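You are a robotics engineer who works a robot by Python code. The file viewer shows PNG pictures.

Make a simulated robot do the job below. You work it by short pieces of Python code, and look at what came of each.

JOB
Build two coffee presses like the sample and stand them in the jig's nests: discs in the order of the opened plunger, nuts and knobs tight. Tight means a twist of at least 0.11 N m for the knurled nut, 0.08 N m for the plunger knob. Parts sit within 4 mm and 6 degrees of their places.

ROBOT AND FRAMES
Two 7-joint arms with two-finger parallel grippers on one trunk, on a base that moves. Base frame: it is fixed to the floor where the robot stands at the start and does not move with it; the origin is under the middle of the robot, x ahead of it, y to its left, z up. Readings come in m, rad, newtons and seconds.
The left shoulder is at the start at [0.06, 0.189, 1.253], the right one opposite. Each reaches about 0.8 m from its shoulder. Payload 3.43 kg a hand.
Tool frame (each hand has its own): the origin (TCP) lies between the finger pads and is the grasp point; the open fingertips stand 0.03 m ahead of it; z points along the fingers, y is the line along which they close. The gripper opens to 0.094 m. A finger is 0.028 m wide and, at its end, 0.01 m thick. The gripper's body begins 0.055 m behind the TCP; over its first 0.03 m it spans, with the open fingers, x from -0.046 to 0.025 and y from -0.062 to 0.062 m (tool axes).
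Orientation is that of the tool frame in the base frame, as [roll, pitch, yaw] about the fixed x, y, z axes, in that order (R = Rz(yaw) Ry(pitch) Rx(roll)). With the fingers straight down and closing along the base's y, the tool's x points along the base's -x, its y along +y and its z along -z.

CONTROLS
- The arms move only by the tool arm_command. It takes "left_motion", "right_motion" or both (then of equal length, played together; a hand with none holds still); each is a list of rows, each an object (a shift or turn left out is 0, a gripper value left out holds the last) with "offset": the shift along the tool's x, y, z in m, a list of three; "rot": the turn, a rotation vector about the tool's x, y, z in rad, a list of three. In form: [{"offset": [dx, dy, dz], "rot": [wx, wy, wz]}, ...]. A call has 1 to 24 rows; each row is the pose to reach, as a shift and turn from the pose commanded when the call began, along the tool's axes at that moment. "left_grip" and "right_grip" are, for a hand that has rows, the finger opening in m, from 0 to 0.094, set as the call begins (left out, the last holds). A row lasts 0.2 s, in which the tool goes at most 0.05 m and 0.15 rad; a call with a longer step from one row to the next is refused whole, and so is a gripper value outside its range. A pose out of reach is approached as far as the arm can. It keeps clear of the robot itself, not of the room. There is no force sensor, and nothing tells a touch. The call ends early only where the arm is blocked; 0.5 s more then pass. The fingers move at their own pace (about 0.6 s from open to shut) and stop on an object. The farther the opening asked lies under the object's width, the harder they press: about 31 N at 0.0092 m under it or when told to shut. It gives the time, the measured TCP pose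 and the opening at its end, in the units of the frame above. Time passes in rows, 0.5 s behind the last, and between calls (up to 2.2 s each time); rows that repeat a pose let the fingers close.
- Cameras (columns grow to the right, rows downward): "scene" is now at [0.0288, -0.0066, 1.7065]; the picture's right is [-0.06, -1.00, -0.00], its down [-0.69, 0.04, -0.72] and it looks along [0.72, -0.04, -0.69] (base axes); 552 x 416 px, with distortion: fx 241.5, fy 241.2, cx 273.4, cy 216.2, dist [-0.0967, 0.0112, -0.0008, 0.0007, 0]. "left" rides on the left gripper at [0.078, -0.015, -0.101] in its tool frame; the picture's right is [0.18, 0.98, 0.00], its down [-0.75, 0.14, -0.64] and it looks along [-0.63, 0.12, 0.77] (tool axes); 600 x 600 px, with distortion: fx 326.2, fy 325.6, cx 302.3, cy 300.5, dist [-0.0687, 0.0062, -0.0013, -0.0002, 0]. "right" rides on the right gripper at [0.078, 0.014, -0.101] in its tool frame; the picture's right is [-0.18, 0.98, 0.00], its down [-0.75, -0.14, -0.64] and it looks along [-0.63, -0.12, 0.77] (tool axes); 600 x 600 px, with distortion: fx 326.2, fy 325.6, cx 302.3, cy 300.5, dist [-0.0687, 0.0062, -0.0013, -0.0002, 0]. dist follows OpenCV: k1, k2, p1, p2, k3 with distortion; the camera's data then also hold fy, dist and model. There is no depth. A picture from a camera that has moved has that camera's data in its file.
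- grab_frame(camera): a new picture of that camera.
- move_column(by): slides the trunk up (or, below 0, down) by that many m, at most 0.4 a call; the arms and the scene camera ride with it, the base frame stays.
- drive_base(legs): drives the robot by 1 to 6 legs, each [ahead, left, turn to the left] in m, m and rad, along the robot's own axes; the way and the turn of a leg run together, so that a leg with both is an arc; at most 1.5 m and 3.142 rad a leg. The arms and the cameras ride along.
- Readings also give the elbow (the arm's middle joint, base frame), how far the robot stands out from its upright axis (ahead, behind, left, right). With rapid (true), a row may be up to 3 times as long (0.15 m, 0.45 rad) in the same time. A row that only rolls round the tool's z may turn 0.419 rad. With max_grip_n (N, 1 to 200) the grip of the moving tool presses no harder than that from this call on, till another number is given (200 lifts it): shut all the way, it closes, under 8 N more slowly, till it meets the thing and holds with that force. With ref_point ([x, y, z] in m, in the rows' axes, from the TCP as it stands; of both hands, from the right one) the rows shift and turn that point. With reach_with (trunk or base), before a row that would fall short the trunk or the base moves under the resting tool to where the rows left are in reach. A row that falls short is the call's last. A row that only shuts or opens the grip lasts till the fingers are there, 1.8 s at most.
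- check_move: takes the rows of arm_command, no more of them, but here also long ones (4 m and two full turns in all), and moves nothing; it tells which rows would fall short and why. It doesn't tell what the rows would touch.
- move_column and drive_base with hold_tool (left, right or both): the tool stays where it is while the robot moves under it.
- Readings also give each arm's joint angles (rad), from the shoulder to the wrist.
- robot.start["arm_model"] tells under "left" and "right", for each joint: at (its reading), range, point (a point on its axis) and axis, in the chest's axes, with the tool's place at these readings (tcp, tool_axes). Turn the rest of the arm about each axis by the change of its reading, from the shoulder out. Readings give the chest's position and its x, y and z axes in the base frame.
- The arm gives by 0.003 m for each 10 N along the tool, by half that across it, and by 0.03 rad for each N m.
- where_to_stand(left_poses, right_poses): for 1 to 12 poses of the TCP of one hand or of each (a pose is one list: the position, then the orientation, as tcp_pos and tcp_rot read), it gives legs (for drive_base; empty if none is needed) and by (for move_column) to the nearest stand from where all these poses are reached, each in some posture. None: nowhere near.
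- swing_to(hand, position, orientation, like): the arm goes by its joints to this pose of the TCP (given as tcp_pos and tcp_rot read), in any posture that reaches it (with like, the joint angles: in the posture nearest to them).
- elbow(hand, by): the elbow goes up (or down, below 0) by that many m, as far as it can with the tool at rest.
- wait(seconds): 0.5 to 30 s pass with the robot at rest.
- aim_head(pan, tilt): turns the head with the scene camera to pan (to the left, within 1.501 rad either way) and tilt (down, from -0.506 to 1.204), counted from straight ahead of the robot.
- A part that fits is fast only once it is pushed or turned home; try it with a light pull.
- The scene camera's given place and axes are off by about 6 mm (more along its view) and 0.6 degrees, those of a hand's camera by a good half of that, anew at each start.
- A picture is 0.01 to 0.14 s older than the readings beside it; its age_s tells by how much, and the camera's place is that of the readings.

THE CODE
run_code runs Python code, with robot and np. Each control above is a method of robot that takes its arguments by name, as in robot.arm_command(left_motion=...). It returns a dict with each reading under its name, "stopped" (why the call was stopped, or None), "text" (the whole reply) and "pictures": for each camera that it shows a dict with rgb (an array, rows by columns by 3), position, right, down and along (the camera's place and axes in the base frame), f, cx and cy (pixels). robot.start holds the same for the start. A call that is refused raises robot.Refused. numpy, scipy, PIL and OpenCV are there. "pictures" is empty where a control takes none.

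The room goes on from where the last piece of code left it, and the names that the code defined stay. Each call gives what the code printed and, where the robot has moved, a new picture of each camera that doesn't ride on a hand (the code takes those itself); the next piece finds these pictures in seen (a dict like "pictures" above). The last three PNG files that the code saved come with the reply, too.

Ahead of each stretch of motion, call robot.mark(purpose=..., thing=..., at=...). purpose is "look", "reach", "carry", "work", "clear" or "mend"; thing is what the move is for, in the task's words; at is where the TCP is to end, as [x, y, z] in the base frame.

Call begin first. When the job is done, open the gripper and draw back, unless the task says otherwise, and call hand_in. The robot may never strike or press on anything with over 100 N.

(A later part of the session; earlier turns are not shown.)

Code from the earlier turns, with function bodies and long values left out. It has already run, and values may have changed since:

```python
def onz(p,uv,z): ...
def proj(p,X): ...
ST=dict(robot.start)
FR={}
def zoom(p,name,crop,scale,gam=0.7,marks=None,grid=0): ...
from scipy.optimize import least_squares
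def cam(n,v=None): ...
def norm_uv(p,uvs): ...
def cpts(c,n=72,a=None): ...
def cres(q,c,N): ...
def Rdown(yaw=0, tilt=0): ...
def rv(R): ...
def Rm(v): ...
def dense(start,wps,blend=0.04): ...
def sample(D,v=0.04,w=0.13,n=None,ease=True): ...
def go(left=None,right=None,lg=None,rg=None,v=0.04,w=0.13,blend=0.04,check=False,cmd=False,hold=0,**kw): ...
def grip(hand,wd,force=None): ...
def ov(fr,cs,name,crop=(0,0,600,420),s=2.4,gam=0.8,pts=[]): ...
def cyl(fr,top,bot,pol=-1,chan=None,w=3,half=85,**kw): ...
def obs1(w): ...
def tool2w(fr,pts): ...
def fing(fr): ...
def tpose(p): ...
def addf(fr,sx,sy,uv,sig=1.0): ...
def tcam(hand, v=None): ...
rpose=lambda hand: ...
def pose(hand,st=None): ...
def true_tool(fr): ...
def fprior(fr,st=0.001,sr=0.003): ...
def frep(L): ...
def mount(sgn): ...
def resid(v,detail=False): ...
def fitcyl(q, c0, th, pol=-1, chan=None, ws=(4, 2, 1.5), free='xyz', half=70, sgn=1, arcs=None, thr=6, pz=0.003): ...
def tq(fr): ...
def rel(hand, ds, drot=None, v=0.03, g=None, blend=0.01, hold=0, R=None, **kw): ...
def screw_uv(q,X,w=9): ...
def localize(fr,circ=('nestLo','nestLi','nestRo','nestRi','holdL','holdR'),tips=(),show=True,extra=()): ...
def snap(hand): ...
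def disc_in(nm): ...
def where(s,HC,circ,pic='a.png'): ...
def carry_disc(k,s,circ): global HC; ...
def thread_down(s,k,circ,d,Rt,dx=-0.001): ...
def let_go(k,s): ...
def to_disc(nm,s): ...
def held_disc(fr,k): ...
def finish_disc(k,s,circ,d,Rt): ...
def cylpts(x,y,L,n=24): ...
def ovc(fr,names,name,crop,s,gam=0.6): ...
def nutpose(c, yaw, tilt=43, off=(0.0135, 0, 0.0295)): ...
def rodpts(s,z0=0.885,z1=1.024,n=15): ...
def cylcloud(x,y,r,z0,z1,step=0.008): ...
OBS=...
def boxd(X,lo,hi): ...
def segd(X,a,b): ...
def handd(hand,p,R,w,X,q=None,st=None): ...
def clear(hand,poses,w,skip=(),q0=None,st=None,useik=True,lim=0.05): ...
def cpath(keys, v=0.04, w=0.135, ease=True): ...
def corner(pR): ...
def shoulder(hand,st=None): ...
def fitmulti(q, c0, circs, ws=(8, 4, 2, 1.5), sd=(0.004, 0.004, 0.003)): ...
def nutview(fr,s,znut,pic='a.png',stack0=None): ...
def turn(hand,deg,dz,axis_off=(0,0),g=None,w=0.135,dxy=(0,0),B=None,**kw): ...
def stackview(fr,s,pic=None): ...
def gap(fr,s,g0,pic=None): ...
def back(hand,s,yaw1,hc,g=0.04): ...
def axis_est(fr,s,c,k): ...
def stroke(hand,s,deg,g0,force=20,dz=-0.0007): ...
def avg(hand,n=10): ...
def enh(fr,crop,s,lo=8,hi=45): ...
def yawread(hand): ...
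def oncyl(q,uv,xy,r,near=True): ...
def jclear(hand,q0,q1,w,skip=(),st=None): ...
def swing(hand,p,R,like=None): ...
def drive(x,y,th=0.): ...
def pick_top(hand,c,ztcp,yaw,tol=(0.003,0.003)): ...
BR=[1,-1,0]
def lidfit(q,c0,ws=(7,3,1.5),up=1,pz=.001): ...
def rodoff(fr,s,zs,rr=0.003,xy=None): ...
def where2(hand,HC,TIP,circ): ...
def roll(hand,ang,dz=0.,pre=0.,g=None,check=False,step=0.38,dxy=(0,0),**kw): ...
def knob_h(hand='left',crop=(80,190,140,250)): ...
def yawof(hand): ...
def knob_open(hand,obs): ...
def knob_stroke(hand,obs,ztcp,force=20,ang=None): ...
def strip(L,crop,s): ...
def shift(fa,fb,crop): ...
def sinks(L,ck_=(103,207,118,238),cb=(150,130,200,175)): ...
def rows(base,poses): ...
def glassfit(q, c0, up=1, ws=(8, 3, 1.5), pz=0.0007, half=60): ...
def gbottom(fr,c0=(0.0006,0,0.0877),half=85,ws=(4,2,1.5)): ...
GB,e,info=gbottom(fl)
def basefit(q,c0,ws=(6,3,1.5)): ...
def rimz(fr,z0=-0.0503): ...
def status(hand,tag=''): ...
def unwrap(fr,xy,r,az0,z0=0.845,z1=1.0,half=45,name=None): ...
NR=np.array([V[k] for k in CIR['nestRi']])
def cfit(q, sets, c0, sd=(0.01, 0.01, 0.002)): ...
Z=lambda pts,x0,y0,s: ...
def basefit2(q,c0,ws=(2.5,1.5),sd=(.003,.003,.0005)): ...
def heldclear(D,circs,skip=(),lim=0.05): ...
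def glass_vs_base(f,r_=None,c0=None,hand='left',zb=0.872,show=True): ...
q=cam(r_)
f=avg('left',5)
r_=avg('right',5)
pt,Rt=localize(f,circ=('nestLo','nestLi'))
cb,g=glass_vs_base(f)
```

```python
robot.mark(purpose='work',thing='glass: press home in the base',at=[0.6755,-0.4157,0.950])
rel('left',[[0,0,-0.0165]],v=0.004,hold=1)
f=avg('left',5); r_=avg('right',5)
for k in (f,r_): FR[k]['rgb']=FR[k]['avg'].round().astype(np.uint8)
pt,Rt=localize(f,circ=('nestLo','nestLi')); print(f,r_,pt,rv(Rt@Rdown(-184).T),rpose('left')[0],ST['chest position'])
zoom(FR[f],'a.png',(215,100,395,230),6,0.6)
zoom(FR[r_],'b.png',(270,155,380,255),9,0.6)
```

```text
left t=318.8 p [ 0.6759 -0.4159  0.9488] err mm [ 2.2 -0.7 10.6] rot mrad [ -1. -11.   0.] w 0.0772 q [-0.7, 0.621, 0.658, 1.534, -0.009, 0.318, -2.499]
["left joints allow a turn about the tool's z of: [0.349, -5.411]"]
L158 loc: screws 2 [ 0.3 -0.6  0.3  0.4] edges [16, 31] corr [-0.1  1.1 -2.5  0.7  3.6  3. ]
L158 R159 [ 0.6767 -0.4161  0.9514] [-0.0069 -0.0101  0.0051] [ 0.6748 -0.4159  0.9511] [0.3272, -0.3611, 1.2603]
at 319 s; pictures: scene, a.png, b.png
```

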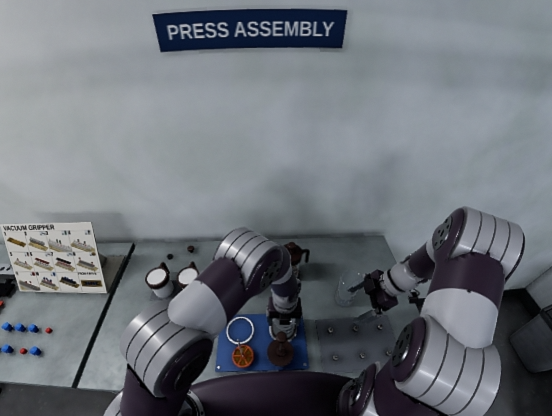

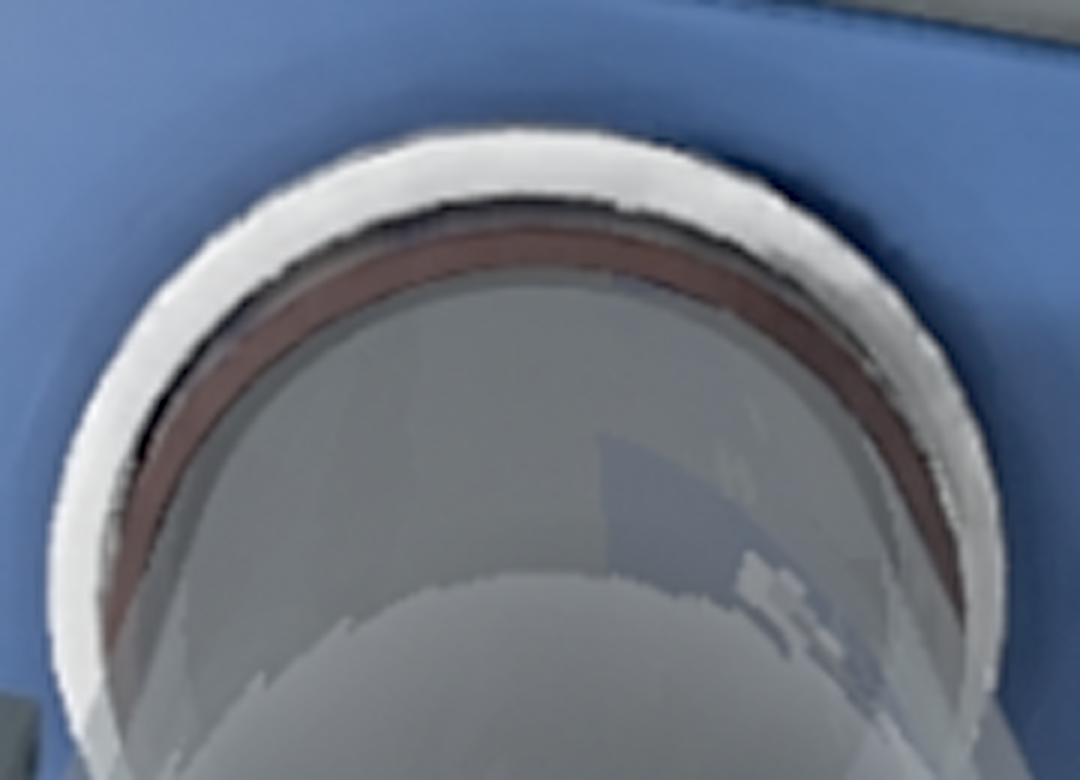

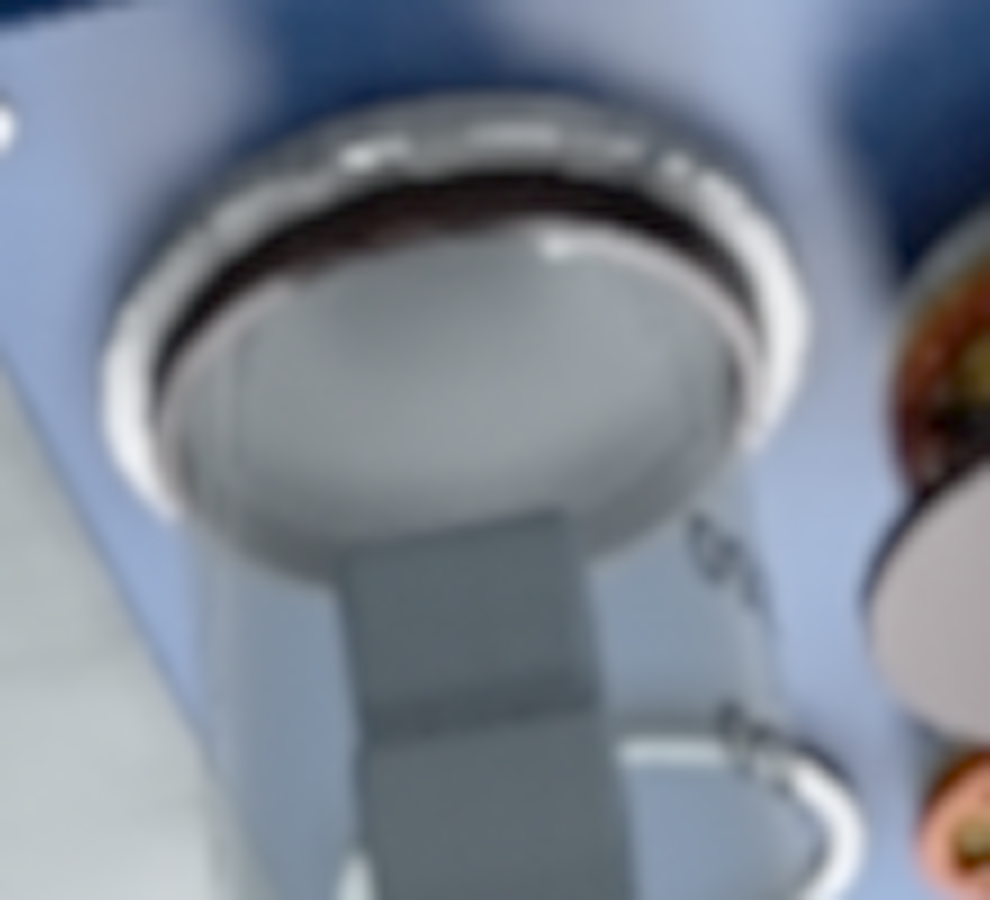

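```python
robot.mark(purpose='work',thing='glass: light pull to check the fit',at=[0.6755,-0.4157,0.954])
rel('left',[[0,0,0.0155]],v=0.008)
f=avg('left',5); r_=avg('right',5)
for k in (f,r_): FR[k]['rgb']=FR[k]['avg'].round().astype(np.uint8)
pt,Rt=localize(f,circ=('nestLo','nestLi')); print(f,r_,pt,rv(Rt@Rdown(-184).T),rpose('left')[0],ST['chest position'])
zoom(FR[f],'a.png',(215,100,395,230),6,0.6)
zoom(FR[r_],'b.png',(270,155,380,255),9,0.6)
```

```text
left t=320.1 p [ 0.6733 -0.4158  0.9543] err mm [ -2.6   0.1 -10. ] rot mrad [-0. 11. -0.] w 0.0772 q [-0.7, 0.604, 0.658, 1.548, 0.01, 0.328, -2.517]
["left joints allow a turn about the tool's z of: [0.349, -5.411]"]
L160 loc: screws 2 [ 0.4 -0.5  0.1  0.4] edges [17, 32] corr [-0.3 -0.4 -2.   3.1  1.9  4.9]
L160 R161 [ 0.6752 -0.4154  0.9554] [-0.0065 -0.0012  0.0025] [ 0.6741 -0.4143  0.9541] [0.3296, -0.3623, 1.2589]
at 320 s; pictures: scene, a.png, b.png
```

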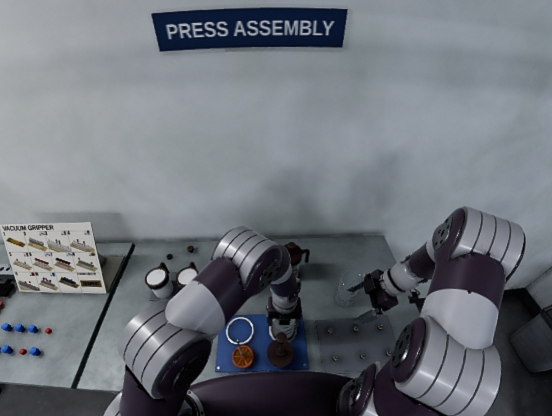

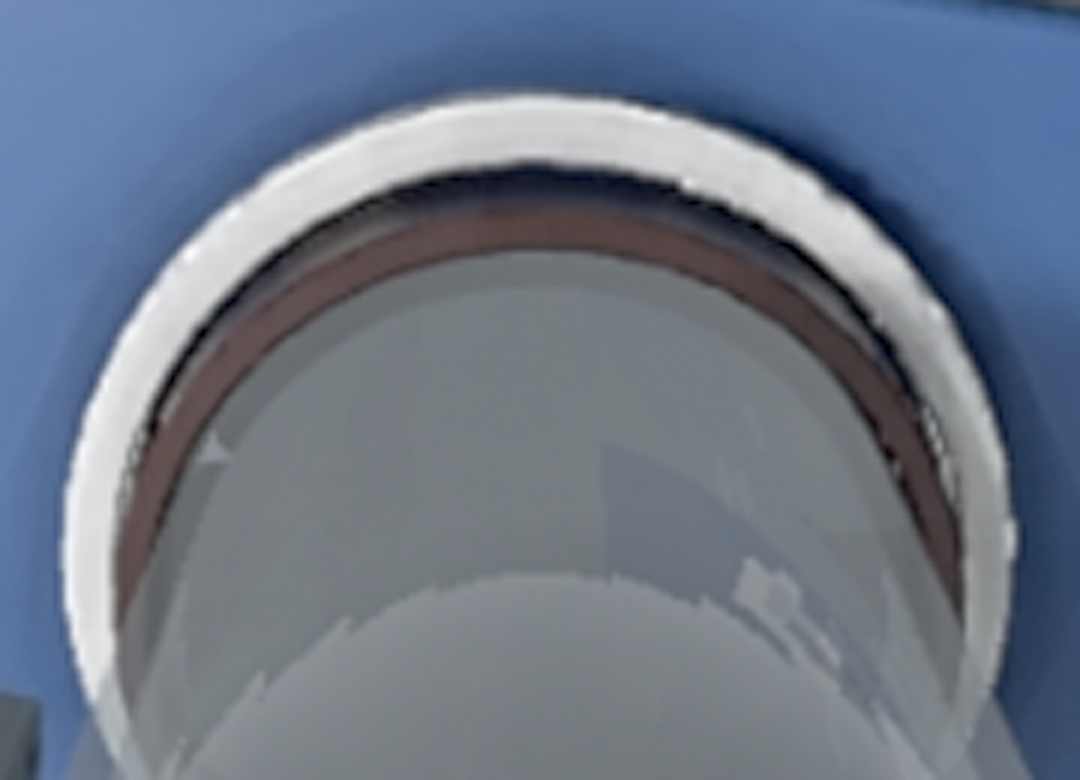

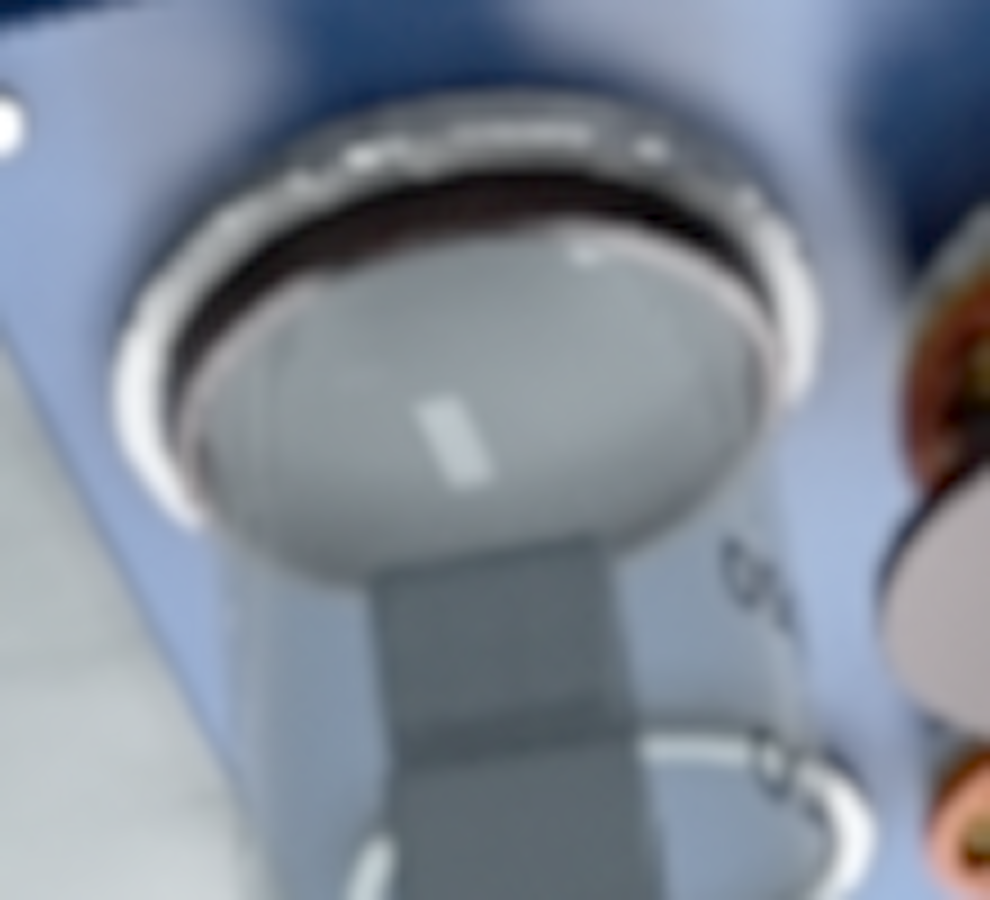

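```python
def cylpts(c,r,z0,z1,n=24,m=8):
    a=np.linspace(0,2*np.pi,n,endpoint=False)
    return np.array([[c[0]+r*np.cos(t),c[1]+r*np.sin(t),z] for t in a for z in np.linspace(z0,z1,m)])
robot.mark(purpose='carry',thing='glass: set down in its base',at=[0.6757,-0.4157,0.950])
rel('left',[[0.0006,0,-0.0052]],v=0.004)
robot.mark(purpose='clear',thing='glass in the right nest',at=[0.6757,-0.4157,0.950])
grip('left',0.094)
OBS['pressR']=cylpts(NR,0.038,0.86,1.0005)
pl=pose('left')[0]
wl=[([pl[0]+0.001,pl[1],1.06],Rdown(-184)),([0.70,-0.28,1.11],Rdown(-135)),([0.78,-0.11,1.10],Rdown(-45)),([0.853,-0.078,1.04],Rdown(0))]
Sl=sample(dense(pose('left'),wl,[0.012,0.06,0.06])); print(len(Sl)); clear('left',Sl,0.094)
f=avg('left',4); FR[f]['rgb']=FR[f]['avg'].round().astype(np.uint8); zoom(FR[f],'a.png',(100,50,500,380),2.5,0.7)
```

```text
left t=320.7 p [ 0.6738 -0.4152  0.9505] err mm [-0.1  0.6  1.4] rot mrad [-2. -3.  1.] w 0.0772 q [-0.698, 0.614, 0.66, 1.541, 0.005, 0.323, -2.513]
["left joints allow a turn about the tool's z of: [0.349, -5.411]"]
left grip -> 0.0941 p [ 0.6745 -0.4152  0.9472] None
29
{'rodR': (0.028, 'body', 0), 'opened': (0.044, 'finger', 15), 'pressR': (0.009, 'finger', 1)} ik err 0.0000
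 q min [-0.7   0.31  0.06  1.49  0.    0.35 -2.51] max [ 0.2   0.88  0.63  2.04  0.01  0.71 -0.2 ] end [ 0.2   0.88  0.06  1.49  0.    0.71 -0.2 ]
at 321 s; pictures: scene, a.png
```

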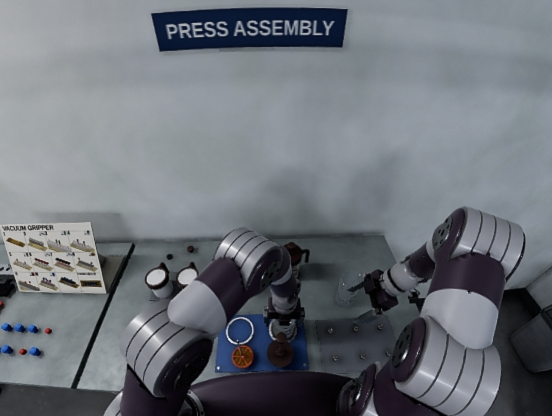

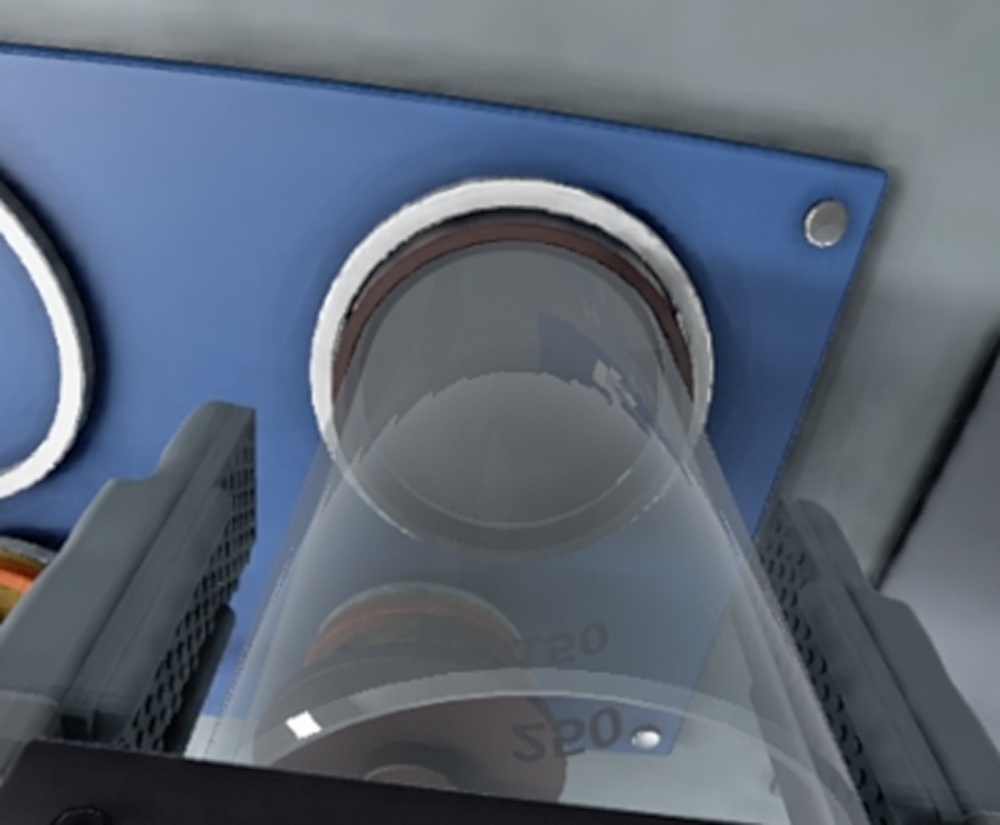

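```python
robot.mark(purpose='reach',thing='collar with handle (first)',at=[0.857,-0.078,0.965])
go(left=wl,blend=[0.012,0.06,0.06])
f=avg('left',5); r_=avg('right',5)
for k in (f,r_): FR[k]['rgb']=FR[k]['avg'].round().astype(np.uint8)
print(f,r_); zoom(FR[f],'a.png',(0,0,600,420),2.2,0.7,grid=50); zoom(FR[r_],'b.png',(200,120,480,380),4,0.7,grid=50)
```

```text
left t=328.2 p [ 0.8561 -0.0784  1.0421] err mm [ 3.1 -0.4  2.1] rot mrad [ 2.  4. -2.] w 0.0941 q [0.201, 0.716, 0.396, 1.257, -0.005, 0.777, -0.199]
["left joints allow a turn about the tool's z of: [2.793, -3.142]"]
L163 R164
at 328 s; pictures: scene, a.png, b.png
```

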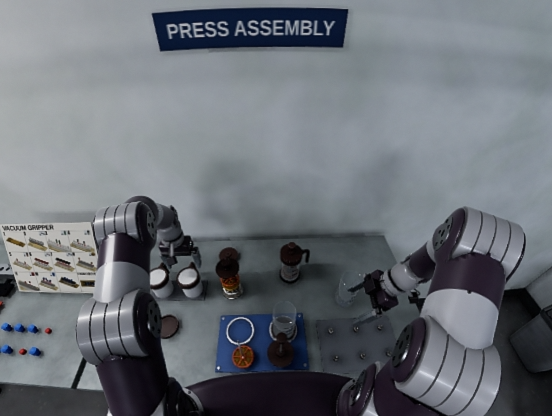

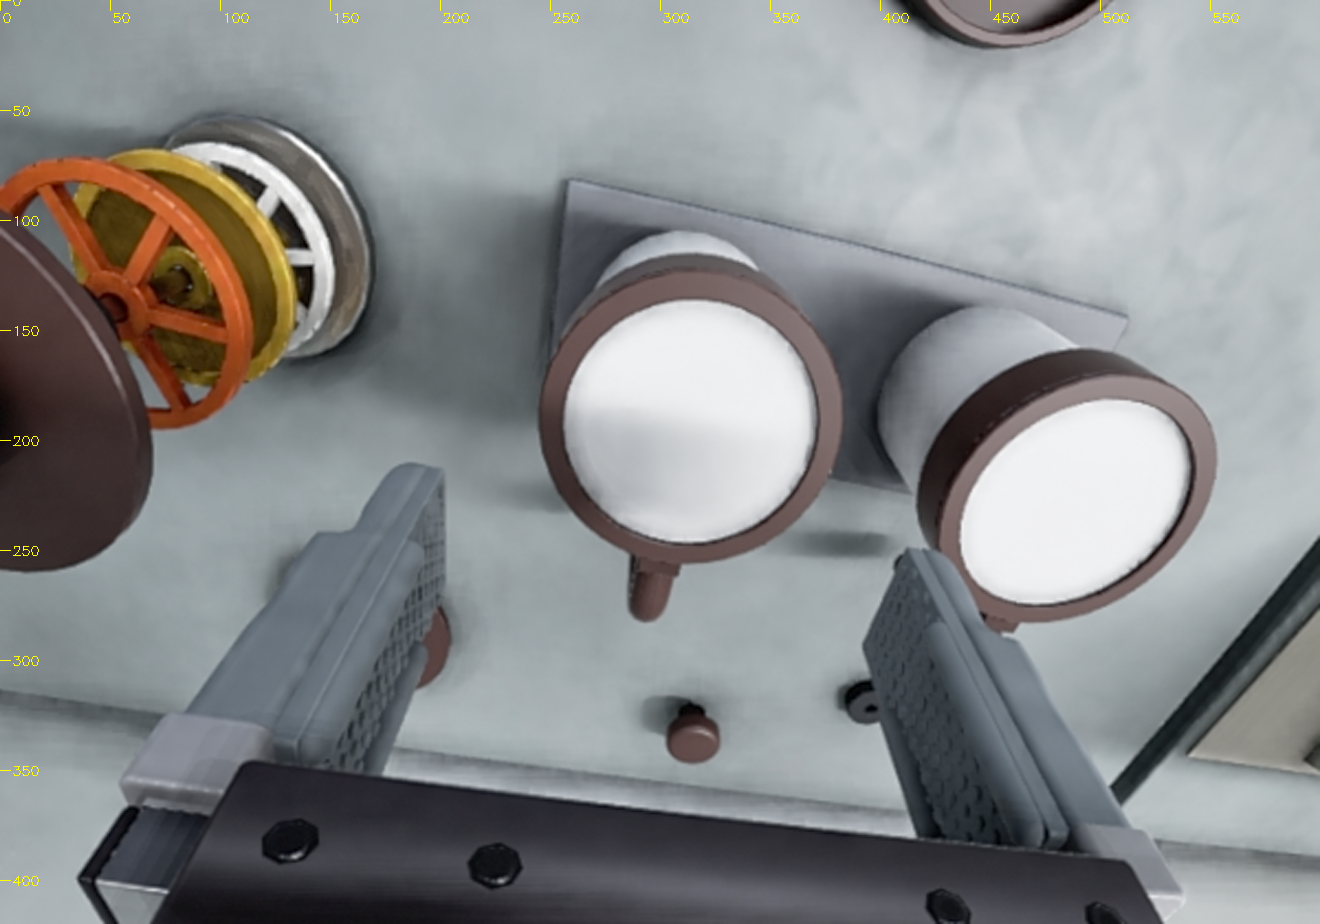

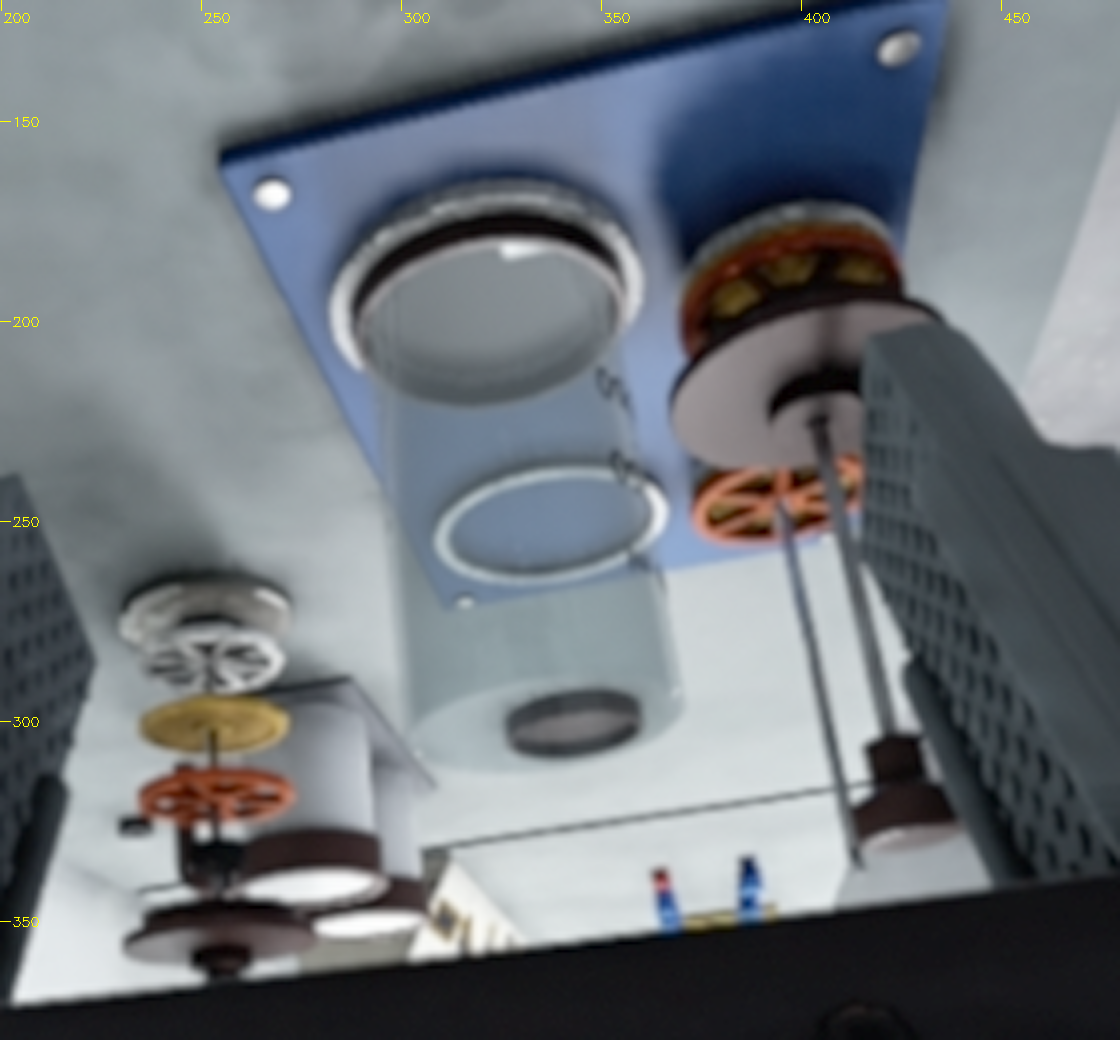

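```python
q=cam('L163')
Z2=lambda pts:Z(pts,0,0,2.2)
c1,res=cfit(q,[(0,.0412,Z2([(541,420),(842,415),(690,561),(692,270)]))],[0.857,-0.078,0.96],sd=(.01,.01,.01)); print(c1,res)
def collarfit(q,c0,ws=(3,2,1.5),sd=(.004,.004,.004),ri=0.0352):
    return fitmulti(q,c0,[(0,.0412,'far',95,1,None,5),(0,ri,'near',85,-1,None,10)],ws=ws,sd=sd)
for ri in (0.034,0.035,0.036):
    print(ri,collarfit(q,c1,ri=ri)[::2])
c1,E,info=collarfit(q,c1)
c2,res=cfit(q,[(0,.0412,Z2([(1216,462),(1040,621),(1140,585)])),(0,.035,Z2([(1130,399),(960,530)]))],[0.859,0.043,0.96],sd=(.01,.01,.01)); print(c2,res)
c2,E2,info=collarfit(q,c2); print(c2,info)
zoom(q,'a.png',(230,90,570,300),4,0.7,marks=[(E,(255,0,0)),(E2,(255,0,0)),proj(q,cpts([*c1,.0412],36)),proj(q,cpts([*c2,.0412],36)),proj(q,cpts([c1[0],c1[1],c1[2]-0.024,.0412],36))])
print('knob',onz(q,Z2([(693,741)])[0],0.876),'nut',onz(q,Z2([(872,706)])[0],0.861))
```

```text
[ 0.8507 -0.0734  0.9503] [-0.   0.  -0.2 -0.1]
0.034 (array([ 0.8498, -0.0741,  0.9532]), [(23, -0.03), (33, 0.02)])
0.035 (array([ 0.8514, -0.0737,  0.9508]), [(24, 0.13), (33, -0.14)])
0.036 (array([ 0.8529, -0.0733,  0.9485]), [(23, 0.2), (29, -0.22)])
[0.8526 0.0459 0.95  ] [ 0.  -0.2 -0.  -0.1 -0. ]
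[0.8531 0.0465 0.9495] [(27, 0.04), (33, -0.12)]
knob [ 1.0434 -0.0302  0.876 ] nut [1.0152 0.0629 0.861 ]
at 328 s; pictures: a.png
```

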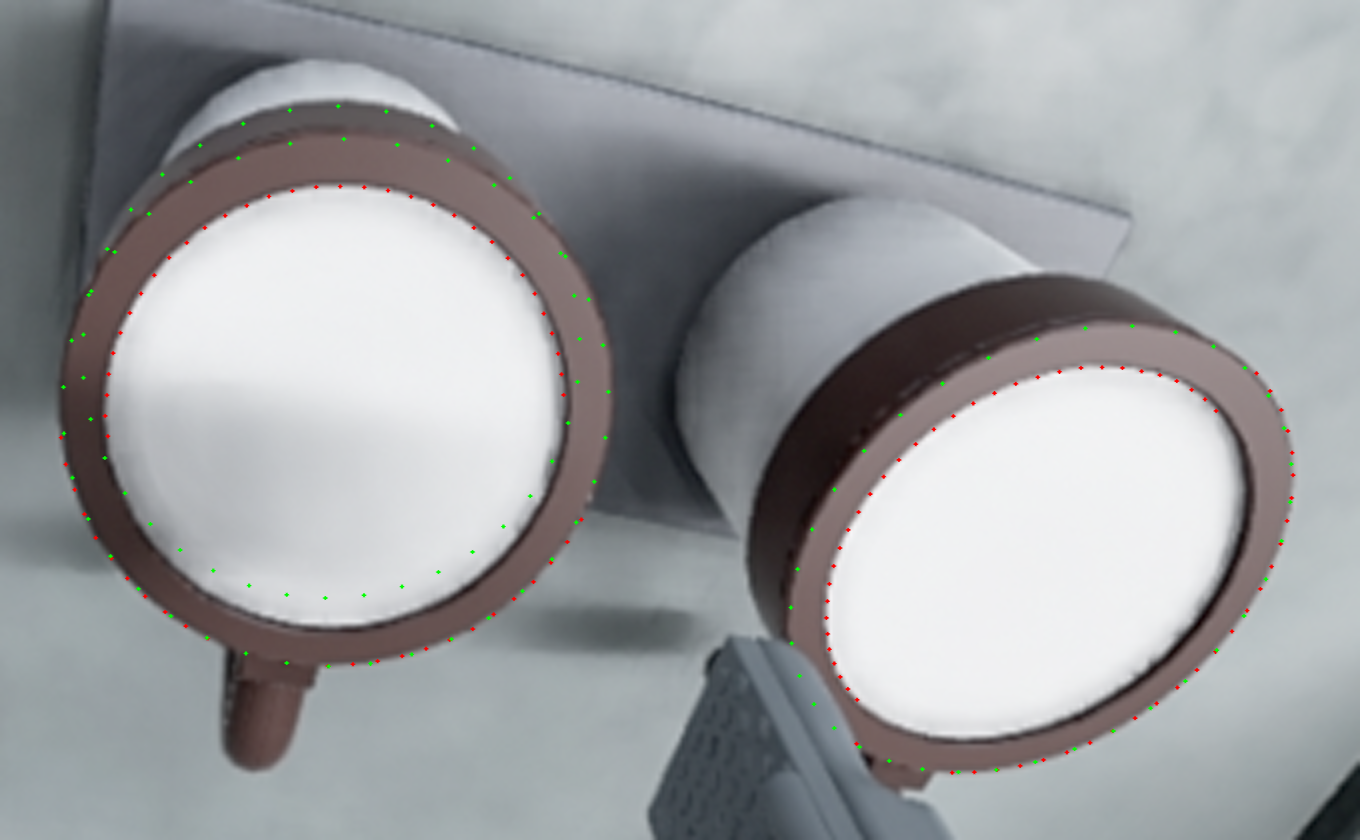

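```python
E3=Z([(340,131),(240,152),(440,150),(160,205),(540,205)],230,90,4)
Eo=E[:len(E)-33]; Ei=E[-33:]
Ns=[norm_uv(q,e) for e in (Eo,Ei,E3)]
f_=lambda x:np.concatenate([cres(q,[x[0],x[1],x[2],r],N) for r,N in zip((.0414,x[3],.0414),Ns)])
s=least_squares(f_,[*c1,0.035],x_scale=.001,loss='soft_l1',f_scale=.3); print(s.x,np.round(s.fun[-5:],1)); C1=s.x[:3].copy()
for uv,z in (((254,768),C1[2]-0.012),((272,683),C1[2]-0.004)):
    X=onz(q,Z([uv],230,90,4)[0],z); print(X,np.degrees(np.arctan2(X[1]-C1[1],X[0]-C1[0])),np.hypot(*(X-C1)[:2]))
localize('R164',circ=('nestRo',)); qr=cam('R164')
zoom(qr,'b.png',(230,290,330,360),11,0.7,marks=[proj(qr,cpts([*C1,.0414],36)),(proj(qr,cpts([C1[0],C1[1],C1[2]-0.024,.0414],36)),(0,255,255))])
```

```text
[ 0.8508 -0.0738  0.9514  0.0345] [-0.1 -0.8 -0.3 -2.1  1.9]
[ 0.9239 -0.0742  0.9394] -0.3279944502177401 0.07308308851494487
[ 0.8993 -0.075   0.9474] -1.3623181477642552 0.048506369582739
R164 loc: screws 2 [ 0.2  0.3 -0.5 -0.4] edges [7] corr [-0.1 -0.3 -0.8  2.4 -0.8  3.1]
at 328 s; pictures: b.png
```

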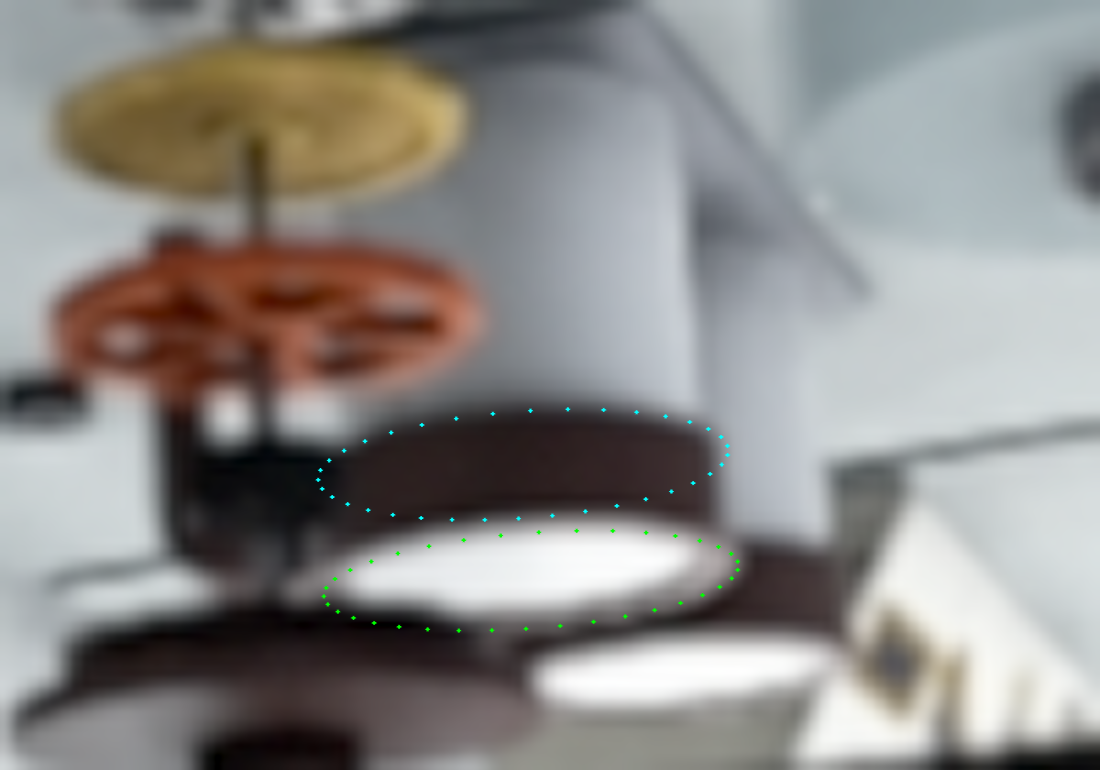

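```python
OBS['peg1']=np.vstack([cylpts((0.851,-0.0738),0.0414,0.85,0.951),cylpts((0.922,-0.0745),0.006,0.865,0.945)])
OBS['peg2']=np.vstack([cylpts((0.8527,0.0463),0.0414,0.85,0.951),cylpts((0.924,0.046),0.006,0.865,0.945)])
pt,Rt=true_tool('L163'); d=np.array([0.8512,-0.0738,0.955])-pt
clear('left',[(pt+d*s_,Rdown(-1)) for s_ in (0.5,0.75,1)],0.094)
rel('left',[[d[0],d[1],d[2]*0.45],d],drot=rv(Rdown(-1)@Rt.T),R=Rt,v=0.03)
f=avg('left',4); FR[f]['rgb']=FR[f]['avg'].round().astype(np.uint8); q=tq(f); print(f,rpose('left')[0])
CT,E,info=collarfit(q,[0,0,0.0045],ws=(8,4,2,1.5),ri=0.0345); print(CT,info)
zoom(q,'a.png',(100,100,500,400),3,0.7,marks=[(E,(255,0,0)),proj(q,cpts([*CT,.0414],36))])
```

```text
{'opened': (0.047, 'finger', 0), 'peg1': (0.004, 'finger', 1), 'peg2': (0.012, 'finger', 2)} ik err 0.0000
 q min [ 0.21  0.82  0.33  1.26 -0.    0.6  -0.23] max [ 0.21  0.95  0.38  1.27 -0.    0.68 -0.22] end [ 0.21  0.95  0.33  1.26 -0.    0.6  -0.23]
left t=330.2 p [ 0.8502 -0.0746  0.9547] err mm [-1.  -0.8 -0.3] rot mrad [3. 3. 1.] w 0.0941 q [0.213, 0.887, 0.45, 1.185, -0.005, 0.62, -0.225]
["left joints allow a turn about the tool's z of: [2.793, -3.142]"]
L165 [ 0.8507 -0.0721  0.956 ]
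[0.0005 0.0006 0.004 ] [(25, 0.13), (32, -0.06)]
at 330 s; pictures: scene, a.png
```

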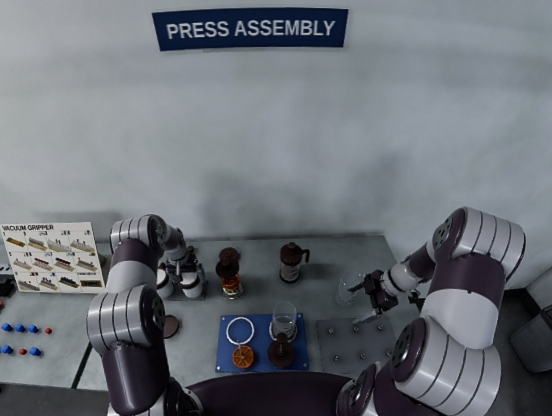

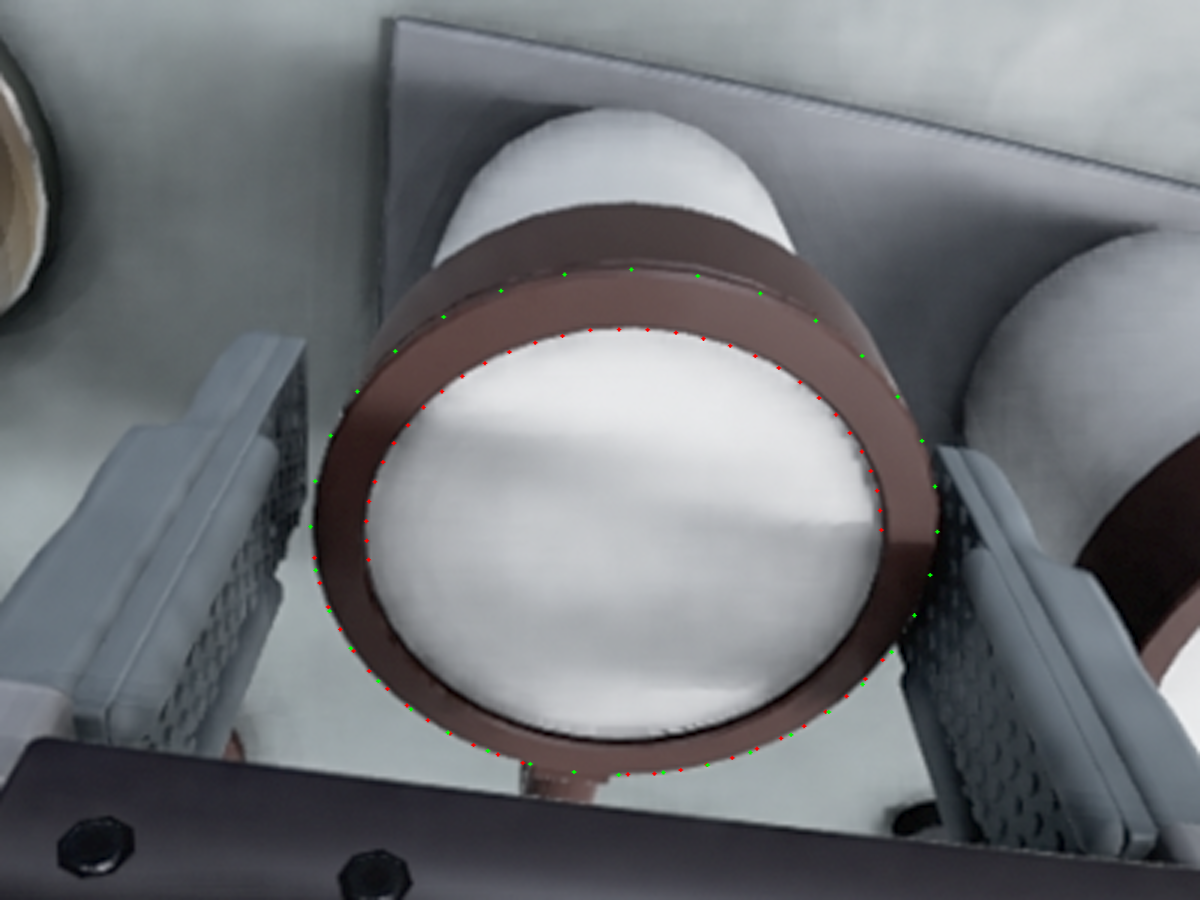

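```python
grip('left',0.0,200)
f=avg('left',4); FR[f]['rgb']=FR[f]['avg'].round().astype(np.uint8); q=tq(f)
CT,E,info=collarfit(q,CT,ws=(3,2,1.5),ri=0.0345); print(CT,info)
def handleclear(D,skip=(),lim=0.05,zt=0.004):
    best={}
    for i,(p,R) in enumerate(D):
        for n,X in OBS.items():
            if n in skip: continue
            T=(X-p)@R
            d=min(segd(T,[-0.068,0,zt+0.012],[-0.068,0,zt+0.092]).min(),segd(T,[-0.04,0,zt+0.01],[-0.068,0,zt+0.012]).min())-0.008
            if d<best.get(n,(9,))[0]: best[n]=(round(float(d),3),i)
    print('handle',{k:v for k,v in best.items() if v[0]<lim})
pl=pose('left')[0]
wl=[([pl[0],pl[1],1.075],Rdown(-1)),([0.73,-0.16,1.14],Rdown(-35)),([0.685,-0.36,1.135],Rdown(-72)),([NR[0]+0.0005,NR[1],1.115],Rdown(-74)),([NR[0]+0.0005,NR[1],1.045],Rdown(-74))]
bl=[0.035,0.06,0.04,0.025]
Sl=sample(dense(pose('left'),wl,bl)); print(len(Sl)); clear('left',Sl+[(np.r_[NR[:2],1.008],Rdown(-74))],0.09,skip=('peg1',)); handleclear(Sl); heldclear(Sl,[(0.004,0.029,0.0414)],skip=('peg1',))
# sample handle geometry
qs=cam('R164'); cs=np.array([0.904,-0.4603])
hp=lambda az,r,z:[cs[0]+r*np.cos(np.radians(az)),cs[1]+r*np.sin(np.radians(az)),z]
zoom(qs,'b.png',(40,170,190,340),6,0.7,marks=[proj(qs,[hp(-75,0.068,z) for z in np.arange(0.90,0.991,0.01)]),(proj(qs,cpts([*cs,0.971,.0414],36)),(0,255,255))])
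```

```text
left grip -> 0.0838 p [ 0.8503 -0.0729  0.9558] None
[0.     0.     0.0045] [(27, 0.19), (31, -0.09)]
17
{'rodR': (0.015, 'finger', 17), 'peg2': (0.022, 'finger', 0), 'pressR': (0.007, 'finger', 17)} ik err 0.0000
 q min [-0.7   0.28  0.11  1.24 -0.01  0.37 -0.67] max [ 0.21  0.85  0.4   2.08 -0.    0.76 -0.22] end [-0.7   0.68  0.23  1.86 -0.    0.37 -0.58]
handle {'opened': (0.013, 6), 'peg1': (-0.006, 0), 'pressR': (0.021, 13)}
held {'rodR': (0.036, 16), 'peg2': (0.036, 0), 'pressR': (0.015, 16)}
at 331 s; pictures: scene, b.png
```

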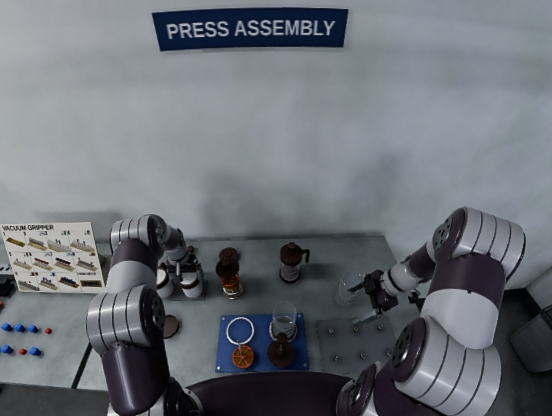

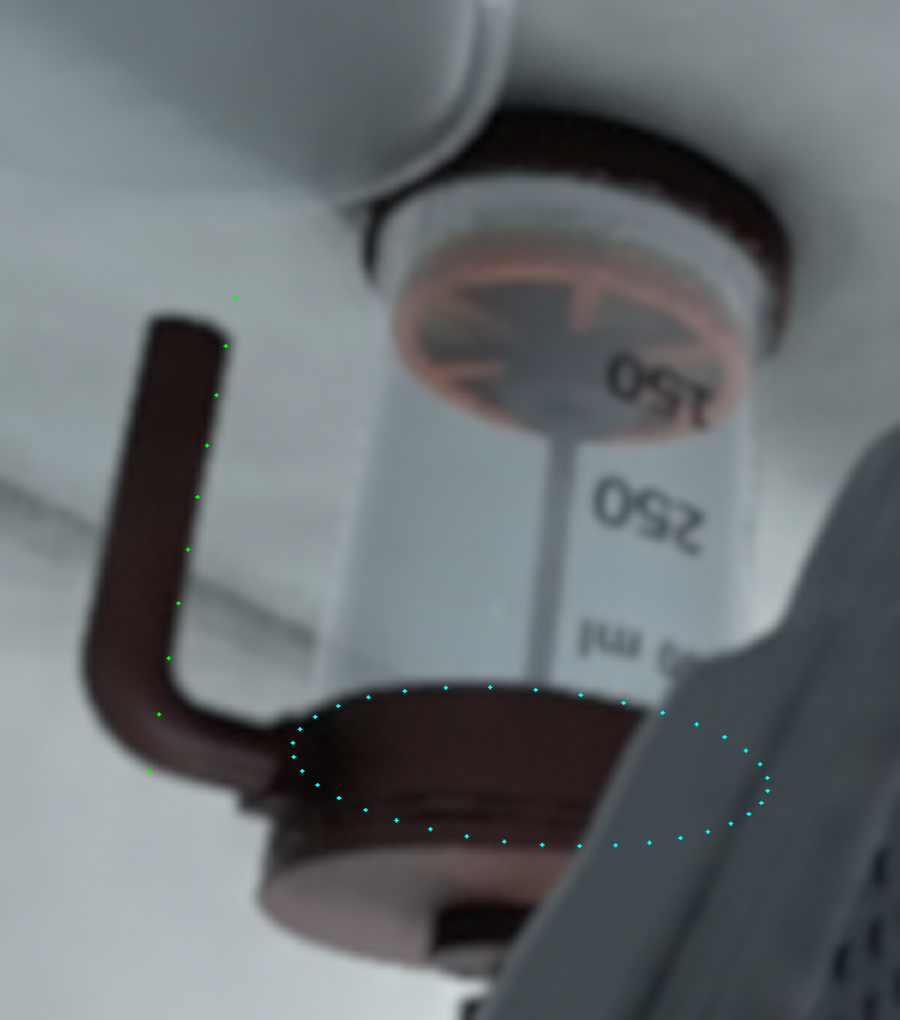

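```python
def handleclear(D,skip=(),lim=0.05,zt=0.004):
    best={}
    for i,(p,R) in enumerate(D):
        for n,X in OBS.items():
            if n in skip: continue
            T=(X-p)@R
            d=min(segd(T,[-0.075,0,zt+0.015],[-0.075,0,zt+0.084]).min(),segd(T,[-0.04,0,zt+0.01],[-0.072,0,zt+0.012]).min())-0.008
            if d<best.get(n,(9,))[0]: best[n]=(round(float(d),3),i)
    print('handle',{k:v for k,v in best.items() if v[0]<lim})
OBS['peg1']=cylpts((0.851,-0.0738),0.0375,0.85,0.948)
wl=[([pl[0],pl[1],1.085],Rdown(-1)),([0.72,-0.14,1.16],Rdown(-30)),([0.683,-0.36,1.145],Rdown(-72)),([NR[0]+0.0005,NR[1],1.12],Rdown(-74)),([NR[0]+0.0005,NR[1],1.042],Rdown(-74))]
Sl=sample(dense(pose('left'),wl,bl)); print(len(Sl)); clear('left',Sl,0.084,skip=('peg1',)); handleclear(Sl); heldclear(Sl[1:],[(0.004,0.029,0.0414)])
robot.mark(purpose='carry',thing='collar onto the glass in the right nest',at=[NR[0],NR[1],1.008])
go(left=wl,blend=bl)
f=avg('left',5); r_=avg('right',5)
for k in (f,r_): FR[k]['rgb']=FR[k]['avg'].round().astype(np.uint8)
print(f,r_); zoom(FR[f],'a.png',(0,0,600,420),2.2,0.7,grid=50); zoom(FR[r_],'b.png',(240,150,450,380),5,0.7,grid=50)
```

```text
18
{'rodR': (0.017, 'finger', 16), 'peg2': (0.024, 'finger', 0), 'pressR': (0.012, 'finger', 17)} ik err 0.0000
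 q min [-0.7   0.24  0.1   1.24 -0.01  0.45 -0.67] max [ 0.21  0.86  0.4   2.11 -0.    0.79 -0.22] end [-0.7   0.61  0.19  1.9  -0.    0.45 -0.59]
handle {'opened': (0.042, 6), 'peg1': (0.007, 0), 'pressR': (0.02, 17)}
held {'rodR': (0.036, 16), 'peg1': (0.038, 0), 'pressR': (0.013, 16)}
left t=335.4 p [ 0.6769 -0.4162  1.0402] err mm [ 0.3 -0.4 -1.8] rot mrad [-5.  2. -3.] w 0.0837 q [-0.698, 0.391, 0.588, 1.644, 0.009, 0.513, -0.604]
["left joints allow a turn about the tool's z of: [2.269, -3.491]"]
L167 R168
at 335 s; pictures: scene, a.png, b.png
```

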